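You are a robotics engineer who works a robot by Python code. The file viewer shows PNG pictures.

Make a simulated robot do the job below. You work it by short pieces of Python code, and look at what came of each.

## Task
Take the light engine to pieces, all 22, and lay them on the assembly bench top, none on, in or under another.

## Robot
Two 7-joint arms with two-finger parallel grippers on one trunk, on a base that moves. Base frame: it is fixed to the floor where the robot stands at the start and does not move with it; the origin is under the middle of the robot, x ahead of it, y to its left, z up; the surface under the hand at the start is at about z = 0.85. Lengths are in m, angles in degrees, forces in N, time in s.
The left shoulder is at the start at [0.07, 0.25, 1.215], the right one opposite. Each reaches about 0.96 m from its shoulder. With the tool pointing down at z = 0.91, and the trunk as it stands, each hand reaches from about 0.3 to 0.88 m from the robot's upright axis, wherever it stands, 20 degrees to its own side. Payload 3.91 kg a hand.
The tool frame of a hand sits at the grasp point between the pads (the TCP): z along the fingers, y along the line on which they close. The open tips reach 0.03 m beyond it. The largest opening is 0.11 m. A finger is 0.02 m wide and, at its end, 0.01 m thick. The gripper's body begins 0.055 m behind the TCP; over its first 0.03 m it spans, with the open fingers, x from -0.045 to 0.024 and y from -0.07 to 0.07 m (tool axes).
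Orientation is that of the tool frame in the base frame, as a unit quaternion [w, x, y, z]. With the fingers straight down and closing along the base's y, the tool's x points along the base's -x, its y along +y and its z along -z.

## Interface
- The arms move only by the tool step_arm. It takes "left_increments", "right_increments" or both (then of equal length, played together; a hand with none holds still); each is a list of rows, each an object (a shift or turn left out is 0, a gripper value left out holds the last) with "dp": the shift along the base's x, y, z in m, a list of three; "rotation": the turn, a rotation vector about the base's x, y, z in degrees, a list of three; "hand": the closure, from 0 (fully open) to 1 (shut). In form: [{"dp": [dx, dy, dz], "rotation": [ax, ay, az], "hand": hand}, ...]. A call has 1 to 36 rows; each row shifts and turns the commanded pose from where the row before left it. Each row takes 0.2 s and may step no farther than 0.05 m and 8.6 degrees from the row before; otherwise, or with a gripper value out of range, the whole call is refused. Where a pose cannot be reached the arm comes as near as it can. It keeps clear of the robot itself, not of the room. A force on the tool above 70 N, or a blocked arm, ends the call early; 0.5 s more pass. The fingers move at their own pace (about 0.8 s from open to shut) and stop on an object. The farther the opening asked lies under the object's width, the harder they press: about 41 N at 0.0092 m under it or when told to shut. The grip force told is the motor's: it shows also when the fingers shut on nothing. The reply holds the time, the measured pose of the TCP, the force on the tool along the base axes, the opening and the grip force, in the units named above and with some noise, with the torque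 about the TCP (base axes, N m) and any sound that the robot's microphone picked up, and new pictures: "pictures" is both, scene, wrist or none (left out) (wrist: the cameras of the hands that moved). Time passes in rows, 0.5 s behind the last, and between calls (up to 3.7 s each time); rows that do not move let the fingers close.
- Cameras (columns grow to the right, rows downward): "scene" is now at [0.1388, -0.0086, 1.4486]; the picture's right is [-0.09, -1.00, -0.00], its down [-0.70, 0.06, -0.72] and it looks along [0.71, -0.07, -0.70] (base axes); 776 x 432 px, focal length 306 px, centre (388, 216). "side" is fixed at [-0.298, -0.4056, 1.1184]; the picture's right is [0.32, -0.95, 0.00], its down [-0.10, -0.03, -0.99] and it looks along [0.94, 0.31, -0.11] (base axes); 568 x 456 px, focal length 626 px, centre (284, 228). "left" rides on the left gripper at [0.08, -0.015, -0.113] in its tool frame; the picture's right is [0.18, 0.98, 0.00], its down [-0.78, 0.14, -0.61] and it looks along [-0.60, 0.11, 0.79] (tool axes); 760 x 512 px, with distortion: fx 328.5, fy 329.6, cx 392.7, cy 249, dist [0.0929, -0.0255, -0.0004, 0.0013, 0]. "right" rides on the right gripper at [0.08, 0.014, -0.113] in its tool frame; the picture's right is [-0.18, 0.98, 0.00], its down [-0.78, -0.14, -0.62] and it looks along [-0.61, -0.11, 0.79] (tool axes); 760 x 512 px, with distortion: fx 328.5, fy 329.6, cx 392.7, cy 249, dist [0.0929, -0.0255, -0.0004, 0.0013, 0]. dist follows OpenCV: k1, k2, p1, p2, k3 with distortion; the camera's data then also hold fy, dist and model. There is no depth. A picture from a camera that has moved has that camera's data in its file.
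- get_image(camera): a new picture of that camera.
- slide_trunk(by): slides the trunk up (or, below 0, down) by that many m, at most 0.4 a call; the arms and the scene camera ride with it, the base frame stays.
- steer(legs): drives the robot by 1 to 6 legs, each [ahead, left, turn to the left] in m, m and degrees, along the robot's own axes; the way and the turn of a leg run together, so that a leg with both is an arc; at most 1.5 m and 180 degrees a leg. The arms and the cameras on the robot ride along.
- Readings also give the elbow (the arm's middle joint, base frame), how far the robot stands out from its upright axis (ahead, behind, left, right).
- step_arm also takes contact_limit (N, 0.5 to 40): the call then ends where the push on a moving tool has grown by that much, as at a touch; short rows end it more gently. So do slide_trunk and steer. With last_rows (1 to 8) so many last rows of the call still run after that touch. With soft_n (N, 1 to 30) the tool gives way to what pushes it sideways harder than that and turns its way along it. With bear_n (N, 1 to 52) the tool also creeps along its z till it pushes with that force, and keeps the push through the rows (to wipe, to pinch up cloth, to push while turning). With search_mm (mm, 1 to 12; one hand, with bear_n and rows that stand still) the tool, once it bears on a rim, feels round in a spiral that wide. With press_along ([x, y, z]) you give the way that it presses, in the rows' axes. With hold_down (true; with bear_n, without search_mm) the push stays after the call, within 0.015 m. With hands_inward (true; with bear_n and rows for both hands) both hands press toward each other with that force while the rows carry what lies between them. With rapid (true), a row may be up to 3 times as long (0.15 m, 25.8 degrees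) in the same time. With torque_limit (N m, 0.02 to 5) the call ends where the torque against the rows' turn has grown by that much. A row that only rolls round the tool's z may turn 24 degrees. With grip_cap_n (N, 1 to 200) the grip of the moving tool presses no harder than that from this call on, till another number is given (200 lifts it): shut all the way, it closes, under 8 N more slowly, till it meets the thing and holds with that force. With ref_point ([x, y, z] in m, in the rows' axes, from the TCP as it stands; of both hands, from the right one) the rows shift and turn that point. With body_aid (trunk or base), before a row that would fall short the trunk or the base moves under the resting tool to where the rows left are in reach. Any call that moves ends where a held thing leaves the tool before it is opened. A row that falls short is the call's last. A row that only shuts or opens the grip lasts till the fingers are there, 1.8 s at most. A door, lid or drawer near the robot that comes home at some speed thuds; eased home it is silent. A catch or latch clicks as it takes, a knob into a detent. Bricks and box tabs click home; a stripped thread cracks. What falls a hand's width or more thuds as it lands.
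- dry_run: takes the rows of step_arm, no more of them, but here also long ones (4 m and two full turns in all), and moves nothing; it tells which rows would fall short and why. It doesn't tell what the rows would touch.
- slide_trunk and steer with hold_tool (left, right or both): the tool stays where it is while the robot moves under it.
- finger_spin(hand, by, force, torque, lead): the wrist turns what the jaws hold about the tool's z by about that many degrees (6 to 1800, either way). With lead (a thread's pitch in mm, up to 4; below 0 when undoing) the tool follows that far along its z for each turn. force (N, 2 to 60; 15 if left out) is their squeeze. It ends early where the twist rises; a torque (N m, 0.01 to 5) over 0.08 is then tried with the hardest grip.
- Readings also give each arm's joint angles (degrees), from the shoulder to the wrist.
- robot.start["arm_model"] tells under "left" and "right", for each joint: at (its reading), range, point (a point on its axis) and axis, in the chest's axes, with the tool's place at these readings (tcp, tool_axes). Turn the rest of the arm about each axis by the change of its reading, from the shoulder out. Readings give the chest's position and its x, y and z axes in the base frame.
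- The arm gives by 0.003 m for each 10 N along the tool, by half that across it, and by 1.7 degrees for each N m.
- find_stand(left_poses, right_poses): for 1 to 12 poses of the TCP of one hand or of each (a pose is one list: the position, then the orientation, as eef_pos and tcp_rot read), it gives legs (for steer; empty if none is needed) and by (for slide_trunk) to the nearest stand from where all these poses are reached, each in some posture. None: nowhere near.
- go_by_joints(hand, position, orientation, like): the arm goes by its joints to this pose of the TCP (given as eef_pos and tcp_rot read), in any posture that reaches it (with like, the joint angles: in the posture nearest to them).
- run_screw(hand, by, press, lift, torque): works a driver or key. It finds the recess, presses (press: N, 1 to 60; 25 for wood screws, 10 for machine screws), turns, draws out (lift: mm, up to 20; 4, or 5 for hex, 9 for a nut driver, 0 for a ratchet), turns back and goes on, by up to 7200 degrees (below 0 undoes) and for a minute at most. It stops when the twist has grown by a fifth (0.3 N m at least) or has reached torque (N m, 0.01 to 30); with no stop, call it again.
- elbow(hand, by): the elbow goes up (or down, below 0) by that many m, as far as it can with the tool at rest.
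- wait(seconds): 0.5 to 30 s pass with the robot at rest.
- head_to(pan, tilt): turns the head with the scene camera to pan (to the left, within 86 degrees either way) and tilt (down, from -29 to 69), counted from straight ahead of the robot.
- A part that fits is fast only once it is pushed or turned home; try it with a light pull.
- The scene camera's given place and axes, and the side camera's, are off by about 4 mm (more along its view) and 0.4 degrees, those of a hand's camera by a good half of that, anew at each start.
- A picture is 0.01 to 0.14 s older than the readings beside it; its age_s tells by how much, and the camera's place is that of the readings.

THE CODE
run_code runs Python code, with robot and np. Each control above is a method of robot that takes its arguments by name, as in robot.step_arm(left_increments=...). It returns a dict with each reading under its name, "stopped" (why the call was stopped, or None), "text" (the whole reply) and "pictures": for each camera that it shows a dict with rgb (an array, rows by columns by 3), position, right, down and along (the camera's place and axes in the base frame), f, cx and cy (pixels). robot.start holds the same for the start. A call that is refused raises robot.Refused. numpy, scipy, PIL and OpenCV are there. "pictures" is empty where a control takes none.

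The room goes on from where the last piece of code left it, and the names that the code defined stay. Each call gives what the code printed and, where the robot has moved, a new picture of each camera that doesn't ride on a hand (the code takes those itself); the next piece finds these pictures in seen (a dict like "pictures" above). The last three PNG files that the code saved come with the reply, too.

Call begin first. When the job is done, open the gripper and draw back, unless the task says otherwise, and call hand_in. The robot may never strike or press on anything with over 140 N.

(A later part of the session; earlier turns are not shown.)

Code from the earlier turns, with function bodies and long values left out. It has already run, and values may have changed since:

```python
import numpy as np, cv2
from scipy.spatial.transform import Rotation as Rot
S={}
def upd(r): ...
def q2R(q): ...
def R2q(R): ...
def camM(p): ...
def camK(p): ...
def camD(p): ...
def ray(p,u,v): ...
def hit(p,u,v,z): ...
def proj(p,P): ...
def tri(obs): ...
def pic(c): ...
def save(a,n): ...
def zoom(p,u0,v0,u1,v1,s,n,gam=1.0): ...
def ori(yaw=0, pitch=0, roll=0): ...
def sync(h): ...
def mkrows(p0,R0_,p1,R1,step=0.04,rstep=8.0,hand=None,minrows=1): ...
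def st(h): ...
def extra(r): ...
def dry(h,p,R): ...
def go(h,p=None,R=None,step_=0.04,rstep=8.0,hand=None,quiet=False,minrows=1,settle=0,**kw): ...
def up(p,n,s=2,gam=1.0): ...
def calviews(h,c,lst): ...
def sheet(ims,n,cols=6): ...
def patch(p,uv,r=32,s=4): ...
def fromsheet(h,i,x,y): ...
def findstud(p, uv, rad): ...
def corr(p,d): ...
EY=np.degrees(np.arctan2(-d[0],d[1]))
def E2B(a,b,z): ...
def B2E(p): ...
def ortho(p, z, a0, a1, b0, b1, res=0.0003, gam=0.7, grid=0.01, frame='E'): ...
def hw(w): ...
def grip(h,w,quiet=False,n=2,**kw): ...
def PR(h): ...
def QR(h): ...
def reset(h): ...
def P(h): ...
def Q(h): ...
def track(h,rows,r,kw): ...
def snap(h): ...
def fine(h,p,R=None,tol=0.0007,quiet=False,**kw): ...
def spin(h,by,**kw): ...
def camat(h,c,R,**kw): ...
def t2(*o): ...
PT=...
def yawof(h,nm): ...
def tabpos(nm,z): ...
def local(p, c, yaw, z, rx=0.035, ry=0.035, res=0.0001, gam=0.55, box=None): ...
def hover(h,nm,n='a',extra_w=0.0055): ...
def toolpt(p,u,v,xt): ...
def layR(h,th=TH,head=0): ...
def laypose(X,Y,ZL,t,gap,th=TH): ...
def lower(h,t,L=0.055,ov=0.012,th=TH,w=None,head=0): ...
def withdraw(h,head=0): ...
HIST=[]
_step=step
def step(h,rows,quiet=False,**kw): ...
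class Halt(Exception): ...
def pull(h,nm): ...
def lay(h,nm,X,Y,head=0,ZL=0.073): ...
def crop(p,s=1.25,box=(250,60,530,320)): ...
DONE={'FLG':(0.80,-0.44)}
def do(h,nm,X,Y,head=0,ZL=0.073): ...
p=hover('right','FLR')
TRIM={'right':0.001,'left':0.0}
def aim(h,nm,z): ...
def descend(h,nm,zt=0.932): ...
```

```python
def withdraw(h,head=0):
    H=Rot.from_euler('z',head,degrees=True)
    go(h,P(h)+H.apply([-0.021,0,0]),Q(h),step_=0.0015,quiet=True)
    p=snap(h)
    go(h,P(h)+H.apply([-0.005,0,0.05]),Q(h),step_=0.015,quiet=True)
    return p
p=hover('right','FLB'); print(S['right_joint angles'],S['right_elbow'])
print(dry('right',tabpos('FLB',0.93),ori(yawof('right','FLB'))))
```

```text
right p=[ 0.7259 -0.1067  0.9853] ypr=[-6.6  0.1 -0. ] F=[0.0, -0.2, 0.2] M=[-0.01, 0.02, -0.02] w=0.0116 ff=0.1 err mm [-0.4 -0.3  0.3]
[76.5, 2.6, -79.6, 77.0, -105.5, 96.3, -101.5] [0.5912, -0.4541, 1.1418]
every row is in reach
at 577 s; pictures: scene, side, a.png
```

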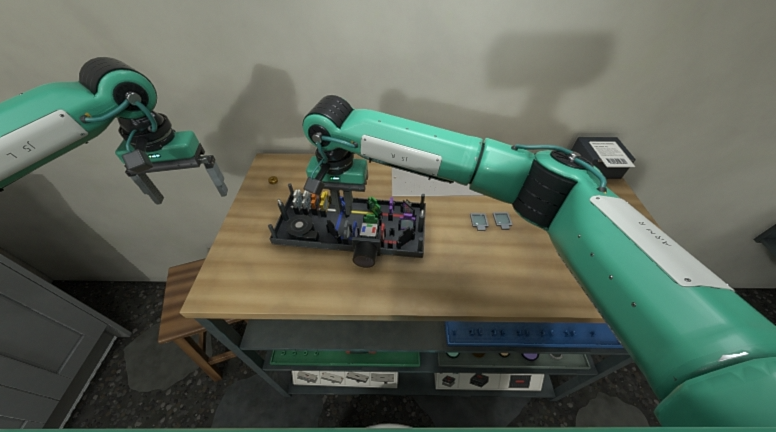

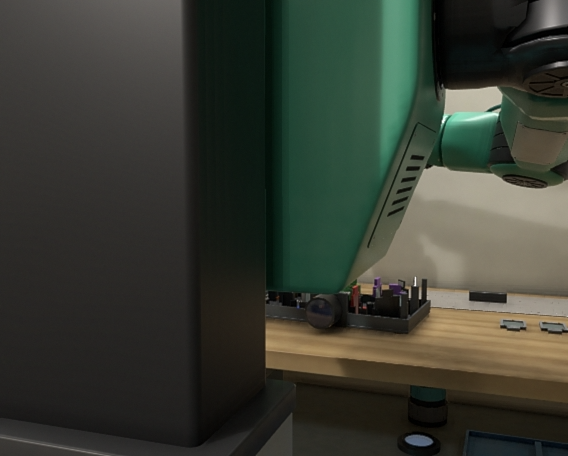

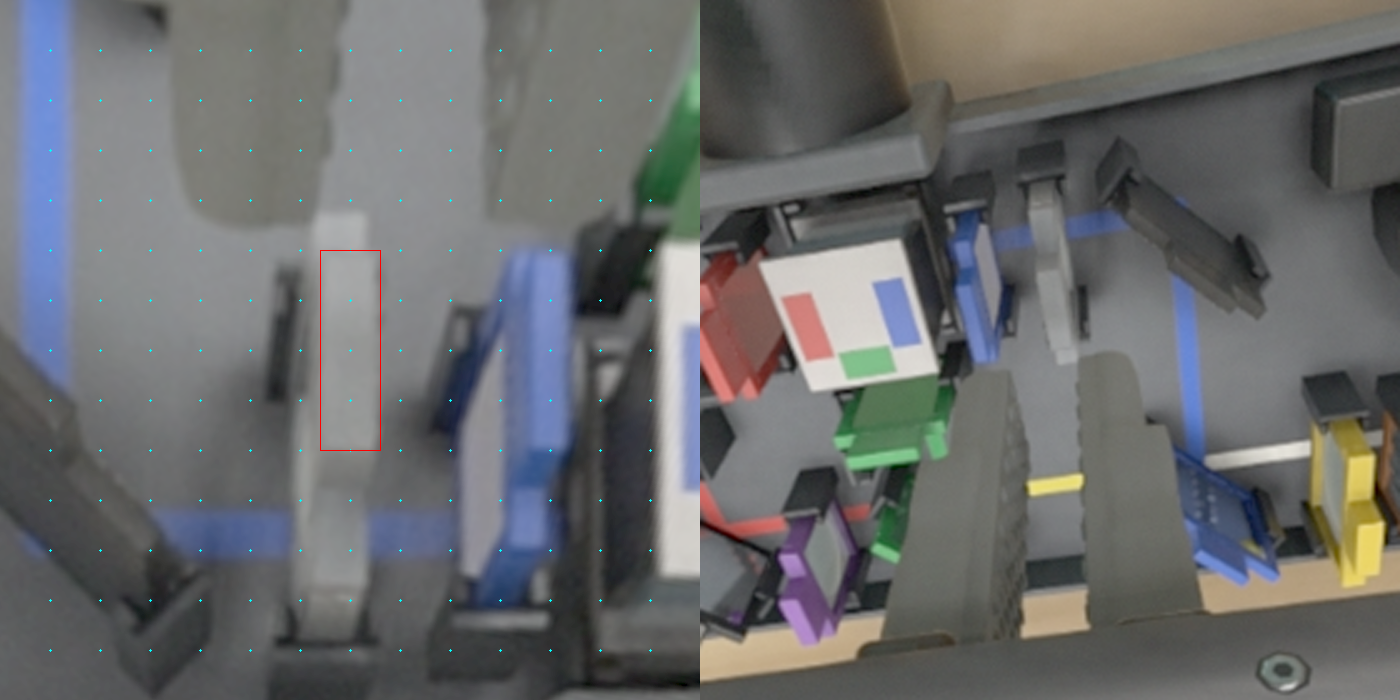

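```python
def adj(h,nm,fw,left):
    d=Rot.from_euler('z',yawof(h,nm)-EY,degrees=True).apply([fw,left,0]); PT[nm][0]+=d[0]; PT[nm][1]+=d[1]
adj('right','FLB',0,0.4)
do('right','FLB',0.80,-0.57)
p=hover('right','LR',extra_w=0.007)
```

```text
right p=[ 0.726  -0.1074  0.9326] ypr=[-6.5 -0.1  0.1] F=[1.1, -0.3, -0.7] M=[0.0, 0.02, -0.01] w=0.0116 ff=0.1
right p=[ 0.726  -0.1074  0.9326] ypr=[-6.5 -0.1  0.1] F=[0.1, 2.7, 0.5] M=[0.15, 0.01, 0.0] w=0.0054 ff=17.8
right p=[ 0.7262 -0.1076  0.9447] ypr=[-6.5 -0.1  0.1] F=[0.4, 0.3, -0.2] M=[0.01, -0.06, -0.01] w=0.005 ff=17.5
right p=[ 0.7264 -0.1075  1.0275] ypr=[-6.5 -0.1  0.1] F=[0.6, 0.2, 0.1] M=[-0.01, 0.01, 0.01] w=0.005 ff=17.0
  >> stopped in row 17 (right hand): the force on the tool changed by as much as was asked; the commanded pose now  []
touch gap mm 0.9 True elbow z 1.1074
right p=[ 0.7406 -0.5695  0.8862] ypr=[-90.   -0.3  47.9] F=[0.2, -0.4, 0.0] M=[-0.02, -0.02, 0.02] w=0.02 ff=0.0
right p=[ 0.7161 -0.1918  0.9853] ypr=[-6.5  0.   0.1] F=[-0.3, -0.5, 0.3] M=[0.0, 0.02, -0.03] w=0.0109 ff=0.1 err mm [-0.3  0.5  0.3]
at 619 s; pictures: scene, side, lay.png, a.png
```

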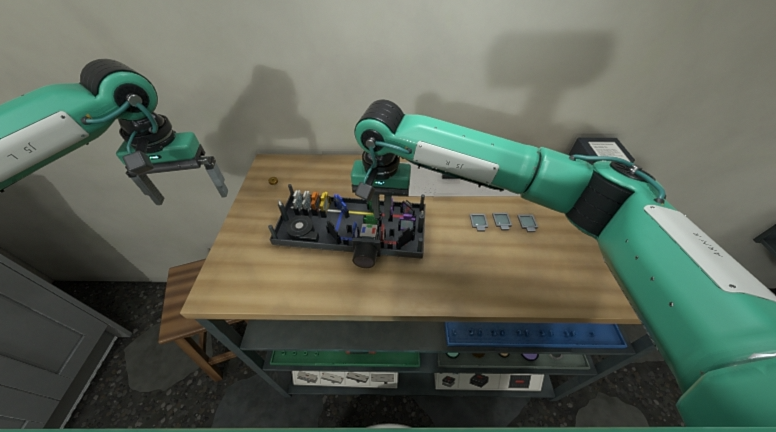

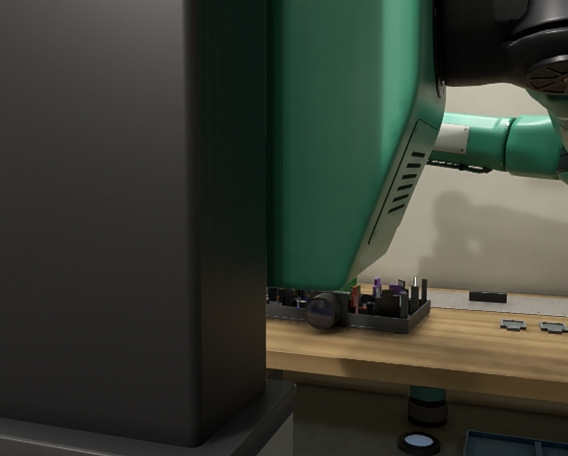

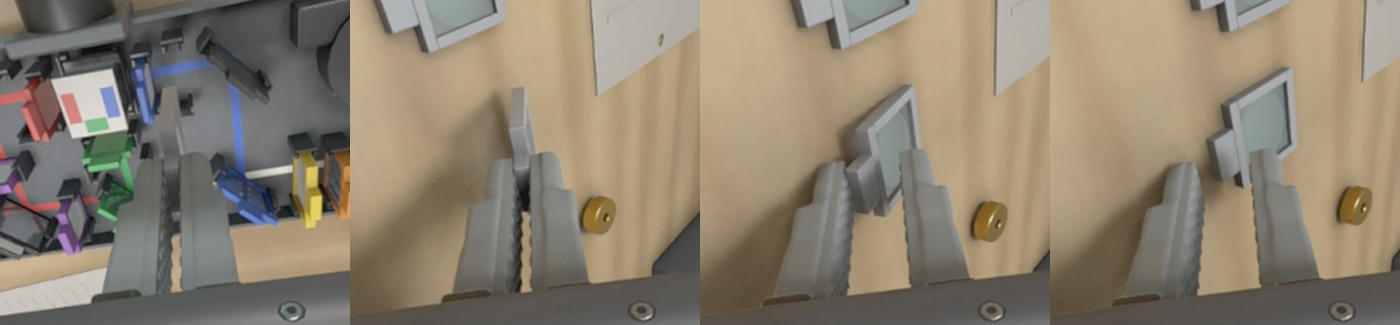

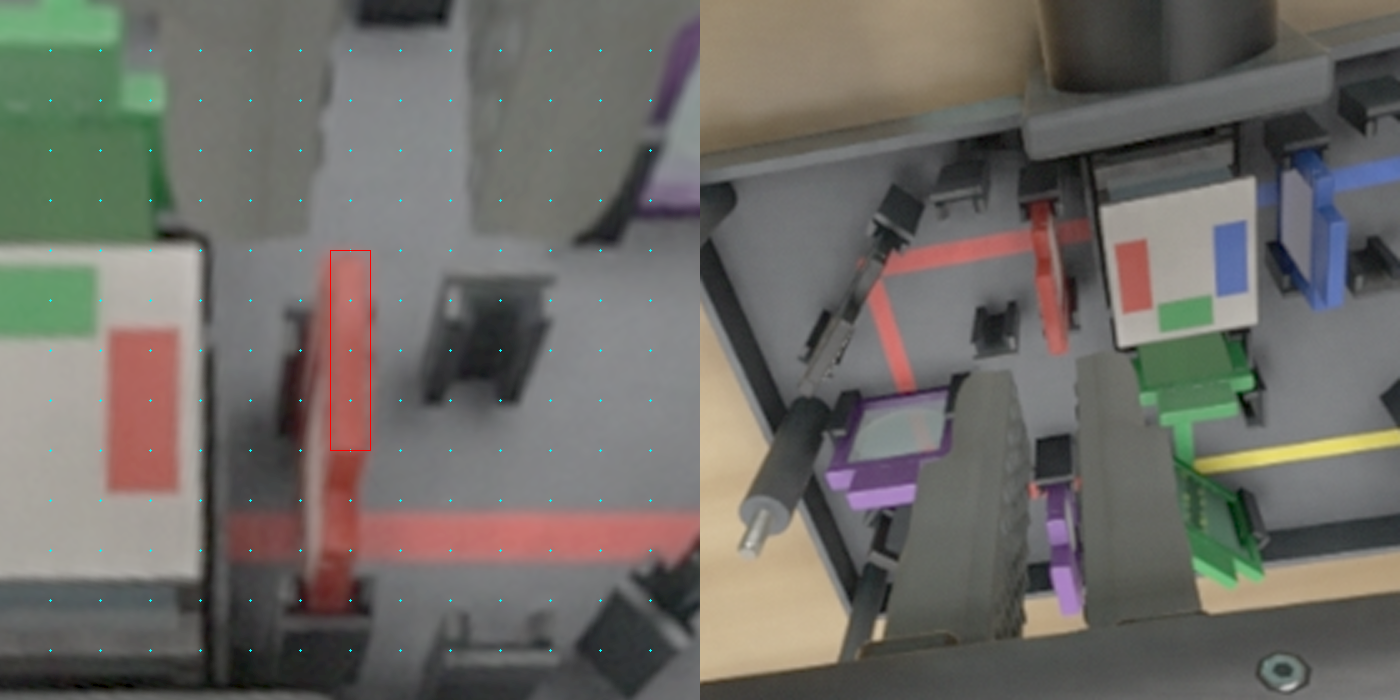

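```python
TRIM['right']=0.0006
ZG={'v':0.9325}
def descend(h,nm):
    y=yawof(h,nm)
    fine(h,aim(h,nm,0.95),ori(y),step_=0.01,quiet=True)
    return go(h,aim(h,nm,ZG['v']),ori(y),step_=0.0015,contact_limit=2.5)
grip('right',0.0088,n=4)
do('right','LR',0.80,-0.635)
p=hover('right','LG',extra_w=0.0048)
```

```text
right p=[ 0.7161 -0.1918  0.9853] ypr=[-6.5  0.   0.1] F=[-0.2, -0.9, -0.4] M=[-0.04, 0.0, -0.03] w=0.0109 ff=0.0
right p=[ 0.7168 -0.1931  0.9324] ypr=[-6.6  0.1 -0. ] F=[0.2, -0.3, 1.0] M=[0.0, 0.0, -0.01] w=0.0079 ff=0.1
right p=[ 0.7168 -0.1931  0.9324] ypr=[-6.6  0.1 -0. ] F=[0.9, 2.6, -0.7] M=[0.09, 0.03, 0.04] w=0.0034 ff=15.0
right p=[ 0.7169 -0.1932  0.9439] ypr=[-6.6  0.1 -0. ] F=[0.3, 0.9, -0.1] M=[0.04, -0.01, 0.05] w=0.0034 ff=14.4
right p=[ 0.717  -0.1934  1.0274] ypr=[-6.6  0.2 -0.1] F=[0.9, -0.3, 0.4] M=[0.0, -0.01, -0.01] w=0.0034 ff=14.4
  >> stopped in row 17 (right hand): the force on the tool changed by as much as was asked; the commanded pose now  []
touch gap mm 1.1 True elbow z 1.1424
right p=[ 0.7389 -0.6343  0.8858] ypr=[-90.2  -0.2  48.2] F=[-0.5, 0.6, 0.1] M=[-0.01, 0.02, 0.0] w=0.0183 ff=0.2
right p=[ 0.7527 -0.1633  0.9852] ypr=[-96.6  -0.   -0.1] F=[-0.1, 0.1, 0.1] M=[0.05, 0.02, -0.02] w=0.0085 ff=0.1 err mm [-0.2  0.   0.2]
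at 662 s; pictures: scene, side, lay.png, a.png
```

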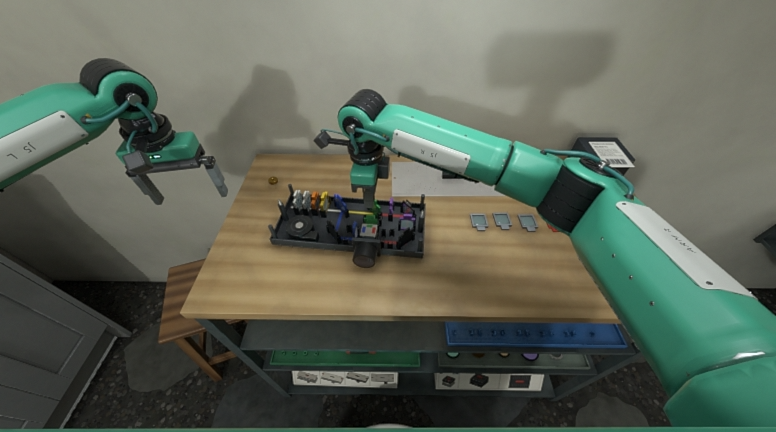

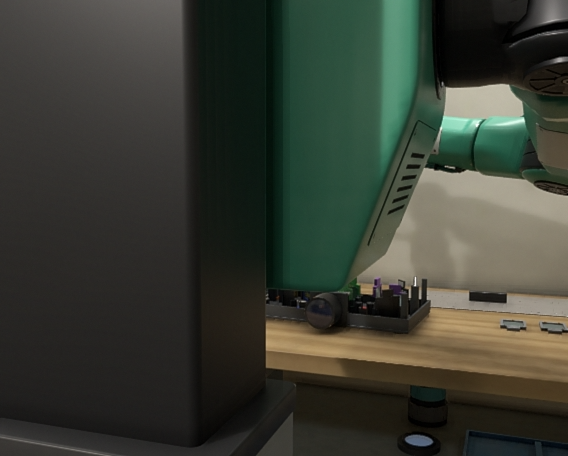

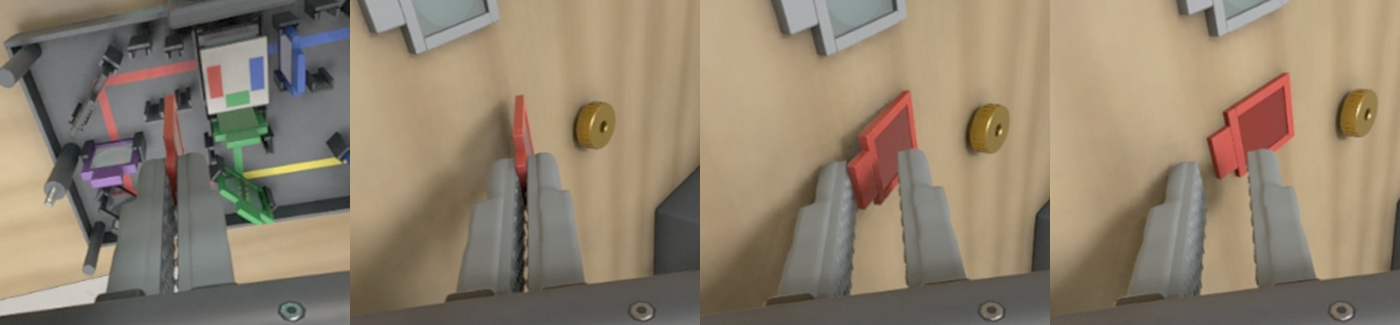

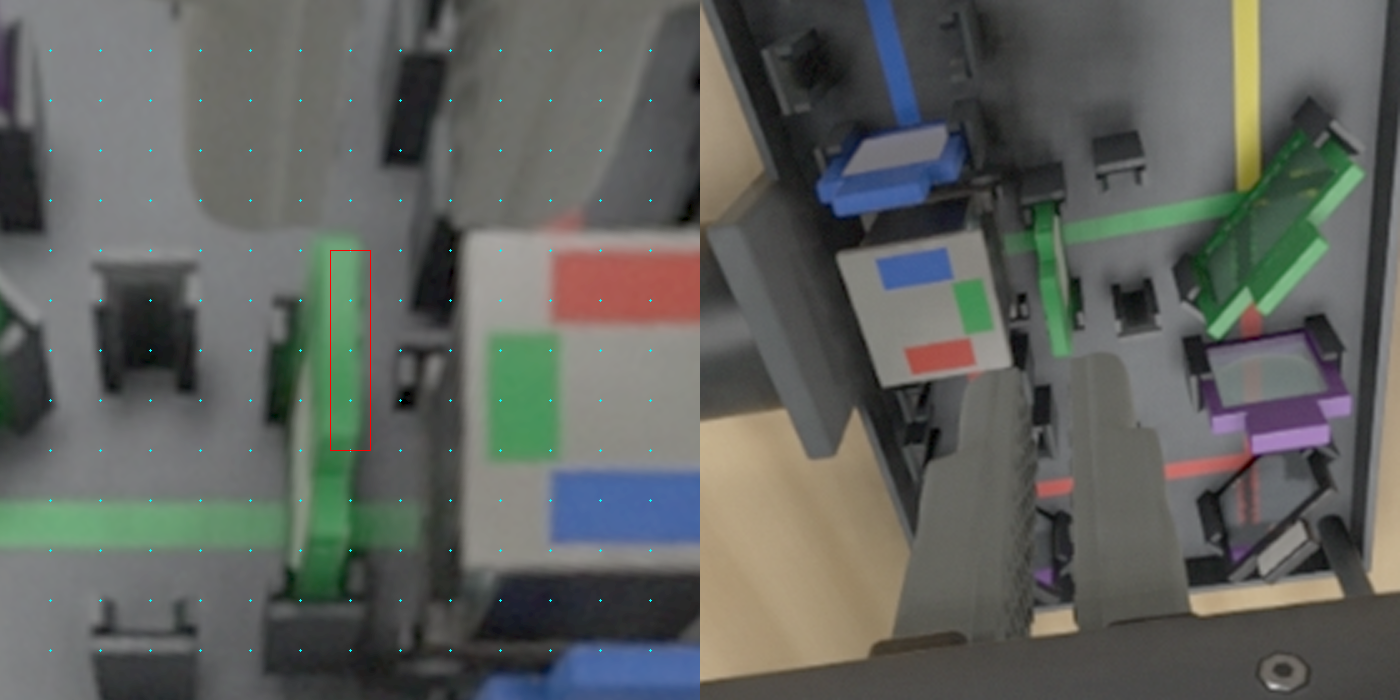

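```python
TRIM['right']=0.0002
adj('right','LG',0,0.9)
do('right','LG',0.80,-0.70)
p=hover('right','LB',extra_w=0.0048)
```

```text
right p=[ 0.7535 -0.1639  0.9323] ypr=[-96.6  -0.   -0.1] F=[0.0, 0.0, -0.1] M=[0.01, 0.02, -0.01] w=0.0085 ff=0.1
right p=[ 0.7535 -0.1639  0.9323] ypr=[-96.6  -0.   -0.1] F=[-0.7, 0.5, -0.1] M=[-0.03, 0.02, -0.01] w=0.0032 ff=17.8
right p=[ 0.7533 -0.164   0.9446] ypr=[-96.7   0.   -0.1] F=[-1.4, -0.4, -0.4] M=[0.03, 0.05, -0.03] w=0.0032 ff=17.5
right p=[ 0.7532 -0.1633  1.0276] ypr=[-96.7   0.1  -0.1] F=[0.0, -0.7, 0.2] M=[0.04, -0.03, 0.05] w=0.0032 ff=17.4
  >> stopped in row 17 (right hand): the force on the tool changed by as much as was asked; the commanded pose now  []
touch gap mm 0.5 True elbow z 1.1571
right p=[ 0.741  -0.6996  0.8853] ypr=[-90.  -0.  48.] F=[-0.9, -0.2, 0.1] M=[-0.03, 0.01, 0.02] w=0.0184 ff=0.1
right p=[ 0.7239 -0.1269  0.9849] ypr=[-6.6  0.   0. ] F=[-0.1, -0.8, -0.2] M=[0.02, -0.03, 0.0] w=0.0082 ff=0.1 err mm [-0.1 -0.6 -0.1]
at 704 s; pictures: scene, side, lay.png, a.png
```

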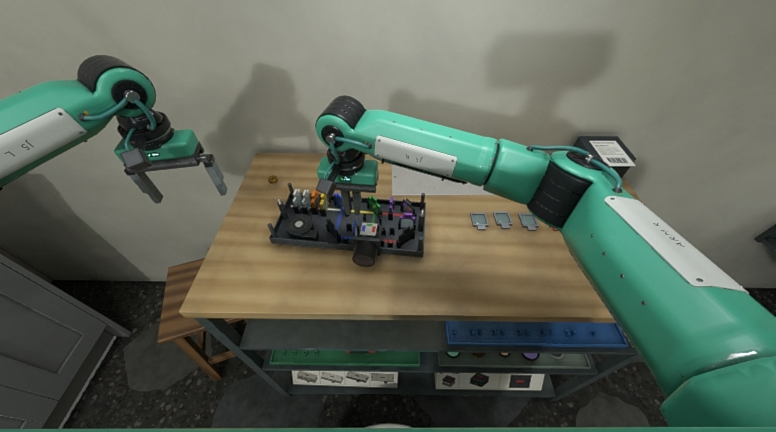

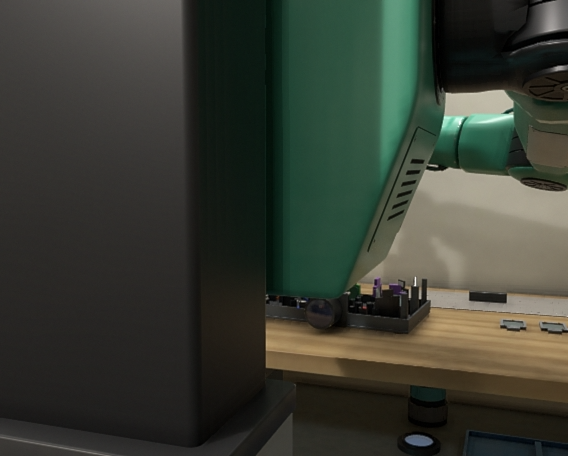

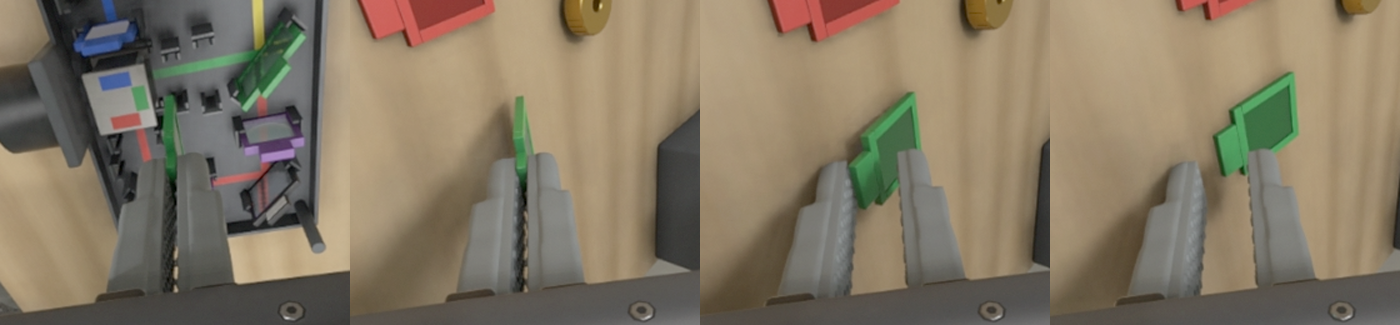

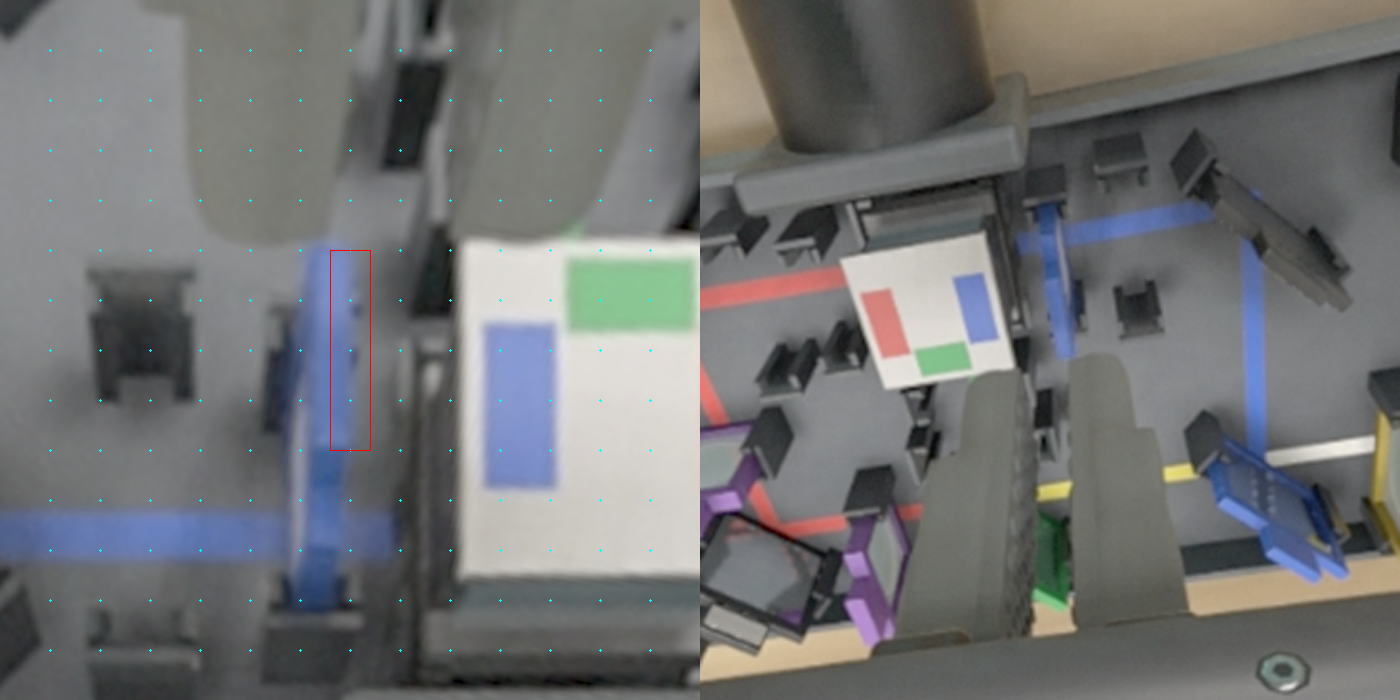

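```python
adj('right','LB',0,1.3)
do('right','LB',0.80,-0.765)
p=hover('right','RL1',extra_w=0.008)
```

```text
right p=[ 0.7238 -0.1253  0.9329] ypr=[-6.6  0.   0. ] F=[-0.1, -0.7, -0.6] M=[-0.03, 0.02, 0.01] w=0.0082 ff=0.0
right p=[ 0.7238 -0.1253  0.9329] ypr=[-6.6  0.   0. ] F=[-0.2, -1.4, -0.7] M=[-0.11, 0.01, 0.01] w=0.0029 ff=12.4
right p=[ 0.7236 -0.1251  0.9445] ypr=[-6.6 -0.  -0. ] F=[-1.0, -2.6, -0.4] M=[-0.11, 0.01, 0.0] w=0.0029 ff=12.4
right p=[ 0.7235 -0.1255  1.0285] ypr=[-6.6 -0.   0. ] F=[-0.2, -0.2, -0.7] M=[0.02, 0.02, -0.01] w=0.0029 ff=11.9
  >> stopped in row 17 (right hand): the force on the tool changed by as much as was asked; the commanded pose now  []
touch gap mm 0.3 True elbow z 1.1776
right p=[ 0.7407 -0.7654  0.8861] ypr=[-90.   0.  48.] F=[-0.1, 0.4, -0.9] M=[-0.02, 0.0, 0.01] w=0.0175 ff=0.1
right p=[ 0.8025 -0.2133  0.985 ] ypr=[-6.6  0.   0. ] F=[-0.1, 0.3, 0.3] M=[0.0, 0.01, 0.0] w=0.0139 ff=0.1 err mm [0. 0. 0.]
at 748 s; pictures: scene, side, lay.png, a.png
```

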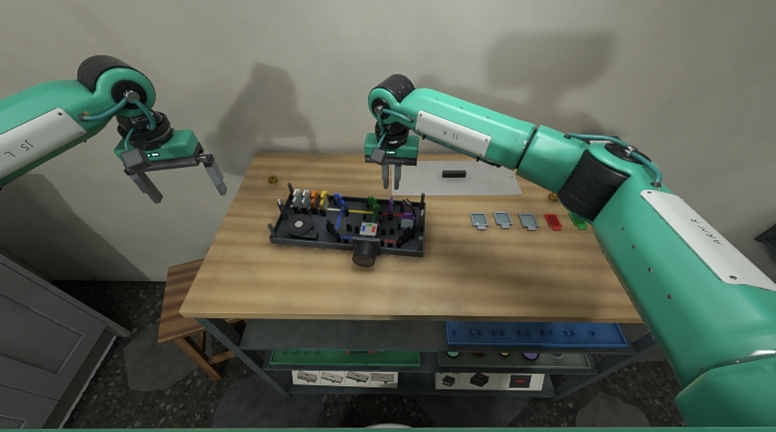

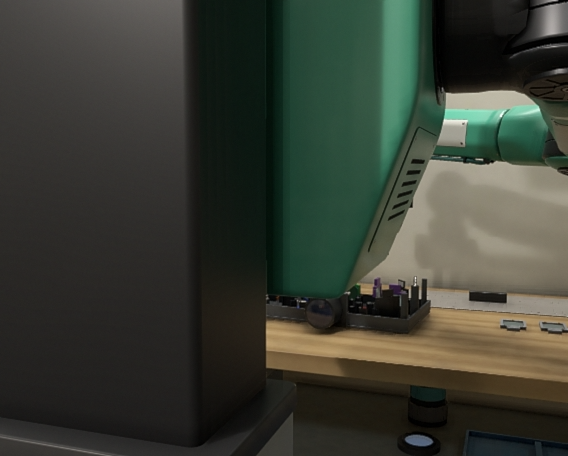

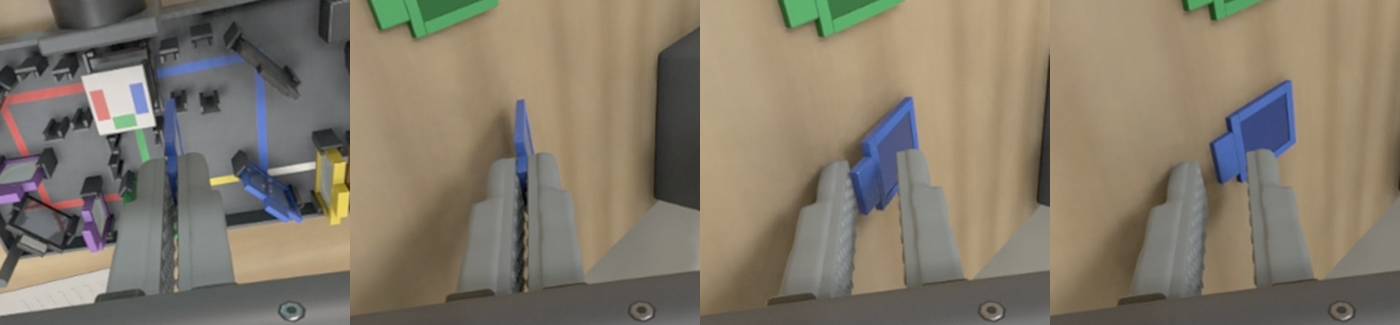

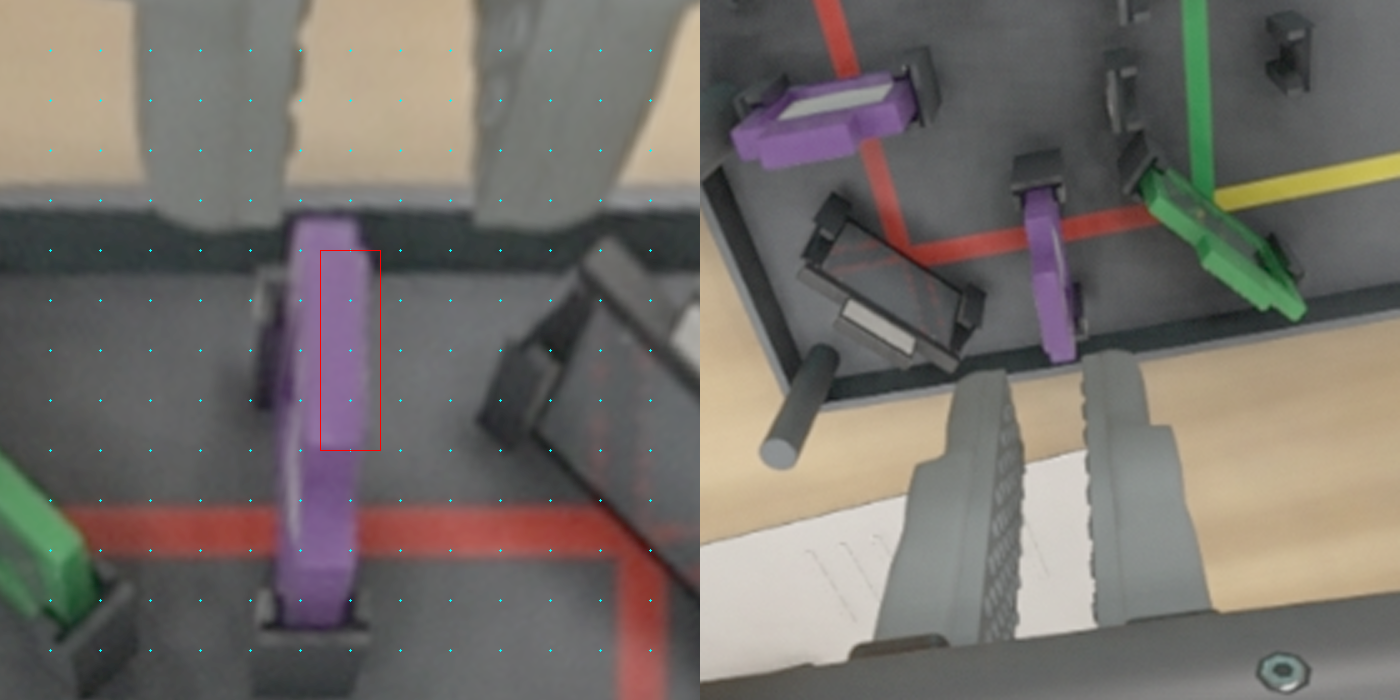

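```python
TRIM['right']=0.0004
adj('right','RL1',0,1.4)
do('right','RL1',0.71,-0.44)
p=hover('right','RL2',extra_w=0.008)
```

```text
right p=[ 0.8027 -0.2122  0.9326] ypr=[-6.5  0.  -0. ] F=[-0.1, -0.2, -0.2] M=[0.0, 0.04, 0.0] w=0.0139 ff=0.1
right p=[ 0.8027 -0.2122  0.9326] ypr=[-6.5  0.  -0. ] F=[-0.9, -0.5, 0.0] M=[0.01, -0.01, 0.01] w=0.0053 ff=17.8
right p=[ 0.8026 -0.2125  0.9447] ypr=[-6.5  0.1 -0. ] F=[0.5, 0.1, 0.4] M=[-0.01, -0.01, 0.01] w=0.0053 ff=17.3
right p=[ 0.8028 -0.2121  1.0273] ypr=[-6.6  0.2 -0.1] F=[0.1, 0.1, 0.3] M=[0.02, -0.04, -0.03] w=0.0053 ff=17.8
right hand would fall short: row 7 (row 7: joint 5 at its end (1 is at the shoulder); short by 0.014 m and 5.0 degrees; another posture of the arm reaches the last pose; with body_aid the robot looks for a place from which the rows are in reach)
Traceback (most recent call last):
  File "code48", line 4, in <module>
    do('right','RL1',0.71,-0.44)
    ~~^^^^^^^^^^^^^^^^^^^^^^^^^^
  File "code41", line 49, in do
    p0=pull(h,nm); ps=lay(h,nm,X,Y,head,ZL); DONE[nm]=(X,Y)
                      ~~~^^^^^^^^^^^^^^^^^^
  File "code41", line 31, in lay
    if 'every row' not in d: print(d); raise Halt('reach')
                                       ^^^^^^^^^^^^^^^^^^^
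Halt: reach
at 763 s; pictures: scene, side
```

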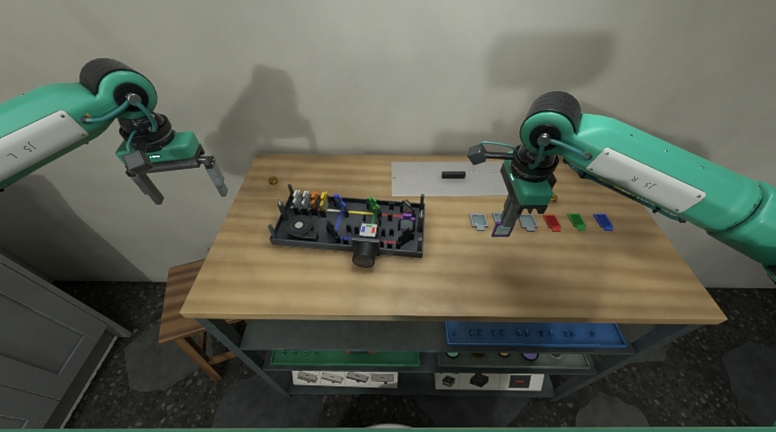

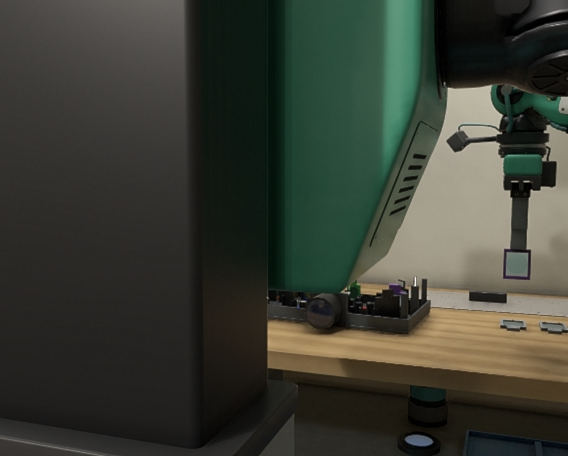

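```python
def drylay(h,X,Y,head,t=0.006):
    H=Rot.from_euler('z',head,degrees=True); R=layR(h,head=head); tp=H.apply(laypose(0,0,0.073,t,0.012))+[X,Y,0]
    Rv=ori((-90 if h=='right' else 90)+head); a=np.array([tp[0],tp[1],1.025]); b=tp+[0,0,0.05]; c=tp+[0,0,-0.026]+H.apply([-0.03,0,0])
    rows=mkrows(P(h),Q(h),a,Rv,0.1,20)+mkrows(a,Rv,b,R,0.02,5)+mkrows(b,R,c,R,0.02,5)
    return robot.dry_run(**{h+'_increments':rows})['text'][:130]
print(S['right_joint angles'])
for head in (20,40,90):
    for Y in (-0.38,-0.53,-0.70):
        print(head,Y,drylay('right',0.68,Y,head))
for head in (0,-30,-90):
    for X,Y in ((0.65,0.12),(0.65,-0.05),(0.82,0.16)):
        print('L',head,X,Y,drylay('left',X,Y,head))
```

```text
[69.4, 49.6, -66.9, 114.1, -99.5, 101.7, -29.1]
20 -0.38 every row is in reach
20 -0.53 every row is in reach
20 -0.7 every row is in reach
40 -0.38 every row is in reach
40 -0.53 every row is in reach
40 -0.7 every row is in reach
90 -0.38 every row is in reach
90 -0.53 right hand would fall short: row 20 (row 20: joint 7 at its end (1 is at the shoulder); short by 0.006 m and 0.0 degrees; another 
90 -0.7 right hand would fall short: row 10, 11, 12, 13, 14, 15, 16, 17, 18, 19, 20 (row 10: joint 7 at its end (1 is at the shoulder); sh
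L 0 0.65 0.12 left hand would fall short: row 18, 19, 20 (row 18: joint 5 at its end (1 is at the shoulder); short by 0.013 m and 0.0 degrees; a
L 0 0.65 -0.05 left hand would fall short: row 19, 20 (row 19: joint 3, 5 at its end (1 is at the shoulder); short by 0.009 m and 0.0 degrees; an
L 0 0.82 0.16 every row is in reach
L -30 0.65 0.12 every row is in reach
L -30 0.65 -0.05 every row is in reach
L -30 0.82 0.16 every row is in reach
L -90 0.65 0.12 every row is in reach
L -90 0.65 -0.05 every row is in reach
L -90 0.82 0.16 left hand would fall short: row 10, 11, 12, 13, 14, 15, 16, 17 (row 10: joint 7 at its end (1 is at the shoulder); short by 0.004
at 763 s; pictures: scene, side
```

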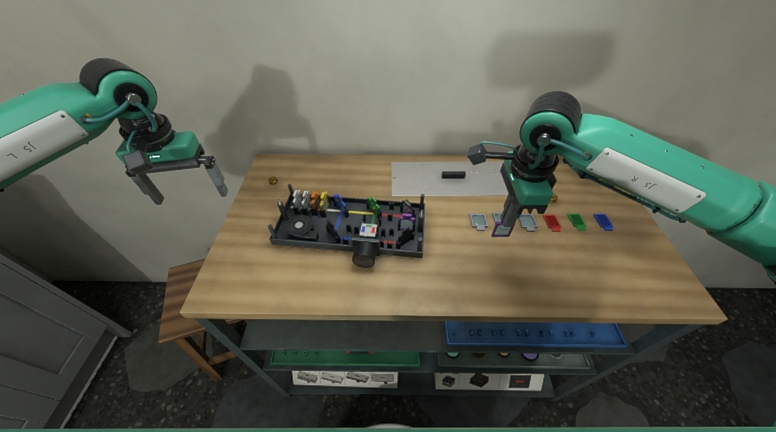

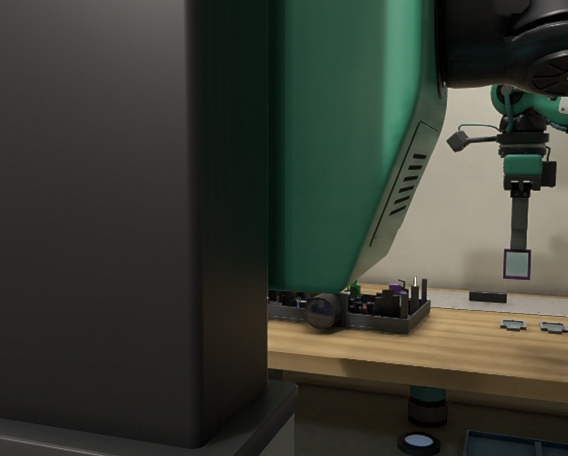

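```python
def finish(h,nm,X,Y,head,p0=None,ZL=0.073):
    p0=p0 or snap(h); ps=lay(h,nm,X,Y,head,ZL); DONE[nm]=(X,Y)
    save(np.hstack([crop(p) for p in (p0,)+ps]),'lay')
    go(h,[P(h)[0]+0.02,P(h)[1],1.01],ori((-90 if h=='right' else 90)+head),rstep=6,quiet=True)
finish('right','RL1',0.70,-0.40,30)
p=hover('right','RL2',extra_w=0.008)
```

```text
>> stopped in row 17 (right hand): the force on the tool changed by as much as was asked; the commanded pose now  []
touch gap mm 1.3 True elbow z 1.0882
right p=[ 0.6478 -0.4303  0.8873] ypr=[-60.1  -0.4  47.9] F=[0.7, -0.1, 0.0] M=[0.03, -0.03, 0.02] w=0.0199 ff=0.0
right p=[ 0.7533 -0.2516  0.9848] ypr=[-96.6  -0.1   0. ] F=[-0.1, 0.0, 0.6] M=[-0.01, 0.01, 0.04] w=0.0141 ff=0.0 err mm [-0.5  0.4 -0.2]
at 788 s; pictures: scene, side, lay.png, a.png
```

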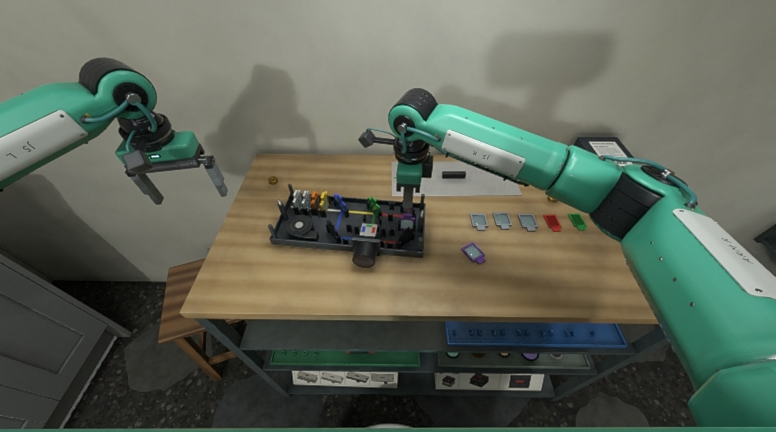

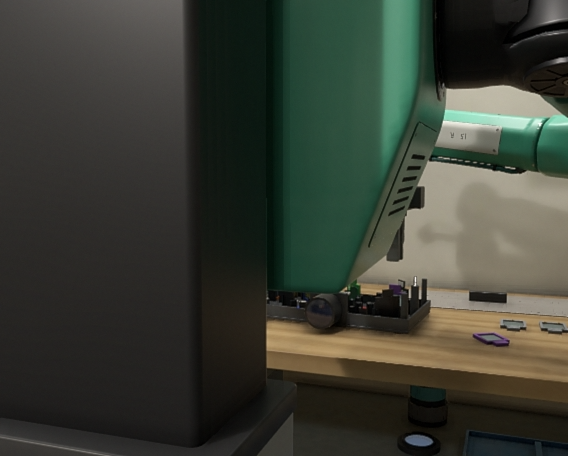

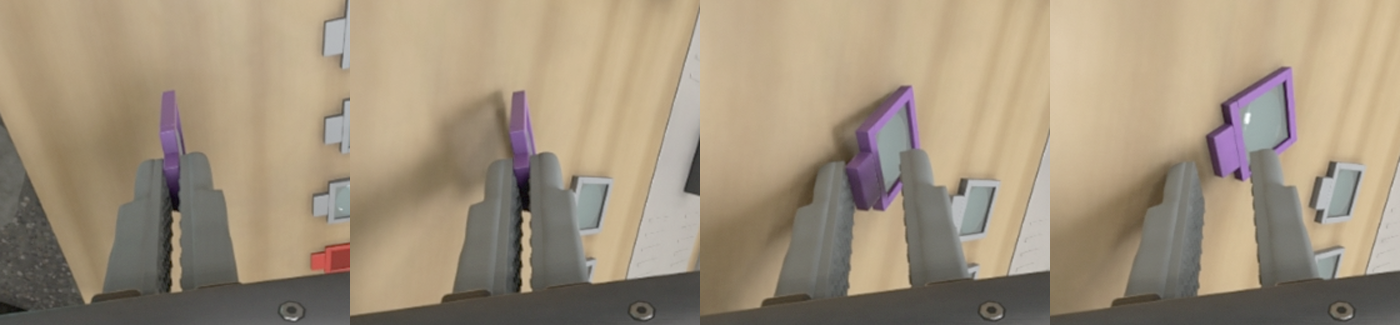

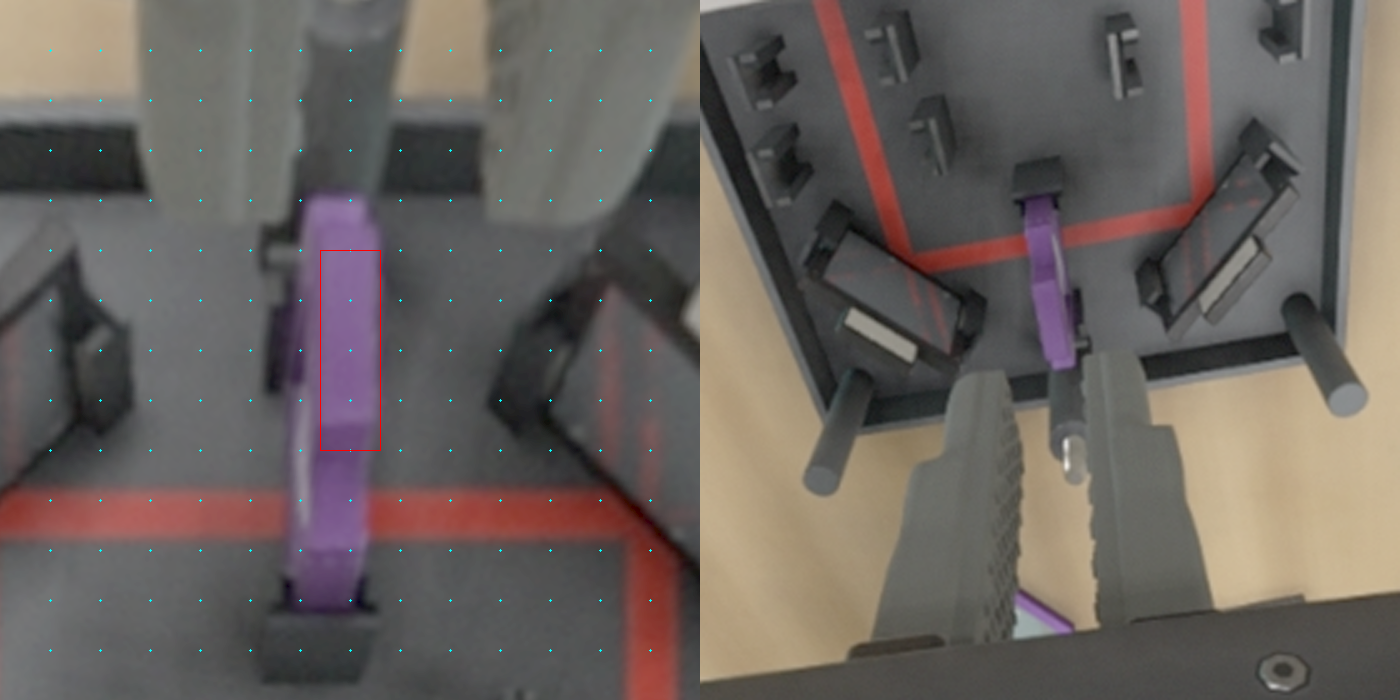

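```python
adj('right','RL2',1.0,0.4)
do('right','RL2',0.70,-0.475,30)
p=hover('right','MR1',extra_w=0.009)
```

```text
right p=[ 0.754  -0.2527  0.933 ] ypr=[-96.6   0.   -0. ] F=[-0.9, 0.0, 0.6] M=[0.01, 0.02, 0.0] w=0.0141 ff=0.0
right p=[ 0.754  -0.2527  0.933 ] ypr=[-96.6   0.   -0. ] F=[-1.0, 0.1, -1.3] M=[0.01, 0.05, 0.0] w=0.0051 ff=17.5
right p=[ 0.7536 -0.2527  0.9453] ypr=[-96.6   0.1   0. ] F=[-0.9, 0.1, -1.0] M=[-0.02, 0.01, -0.01] w=0.0051 ff=17.4
right p=[ 0.7538 -0.2529  1.0284] ypr=[-96.7   0.1   0.1] F=[-0.5, 0.8, 0.3] M=[-0.01, 0.0, -0.03] w=0.0051 ff=17.4
  >> stopped in row 16 (right hand): the force on the tool changed by as much as was asked; the commanded pose now  []
touch gap mm 0.3 True elbow z 1.1398
right p=[ 0.6512 -0.5043  0.8869] ypr=[-59.6   0.1  48. ] F=[0.1, -0.3, -0.3] M=[-0.02, -0.01, -0.01] w=0.0203 ff=0.1
right p=[ 0.7979 -0.2568  0.9854] ypr=[-141.5   -0.1   -0. ] F=[-0.7, 0.6, 0.4] M=[0.01, 0.0, 0.01] w=0.0132 ff=0.1 err mm [0.4 0.2 0.4]
at 827 s; pictures: scene, side, lay.png, a.png
```

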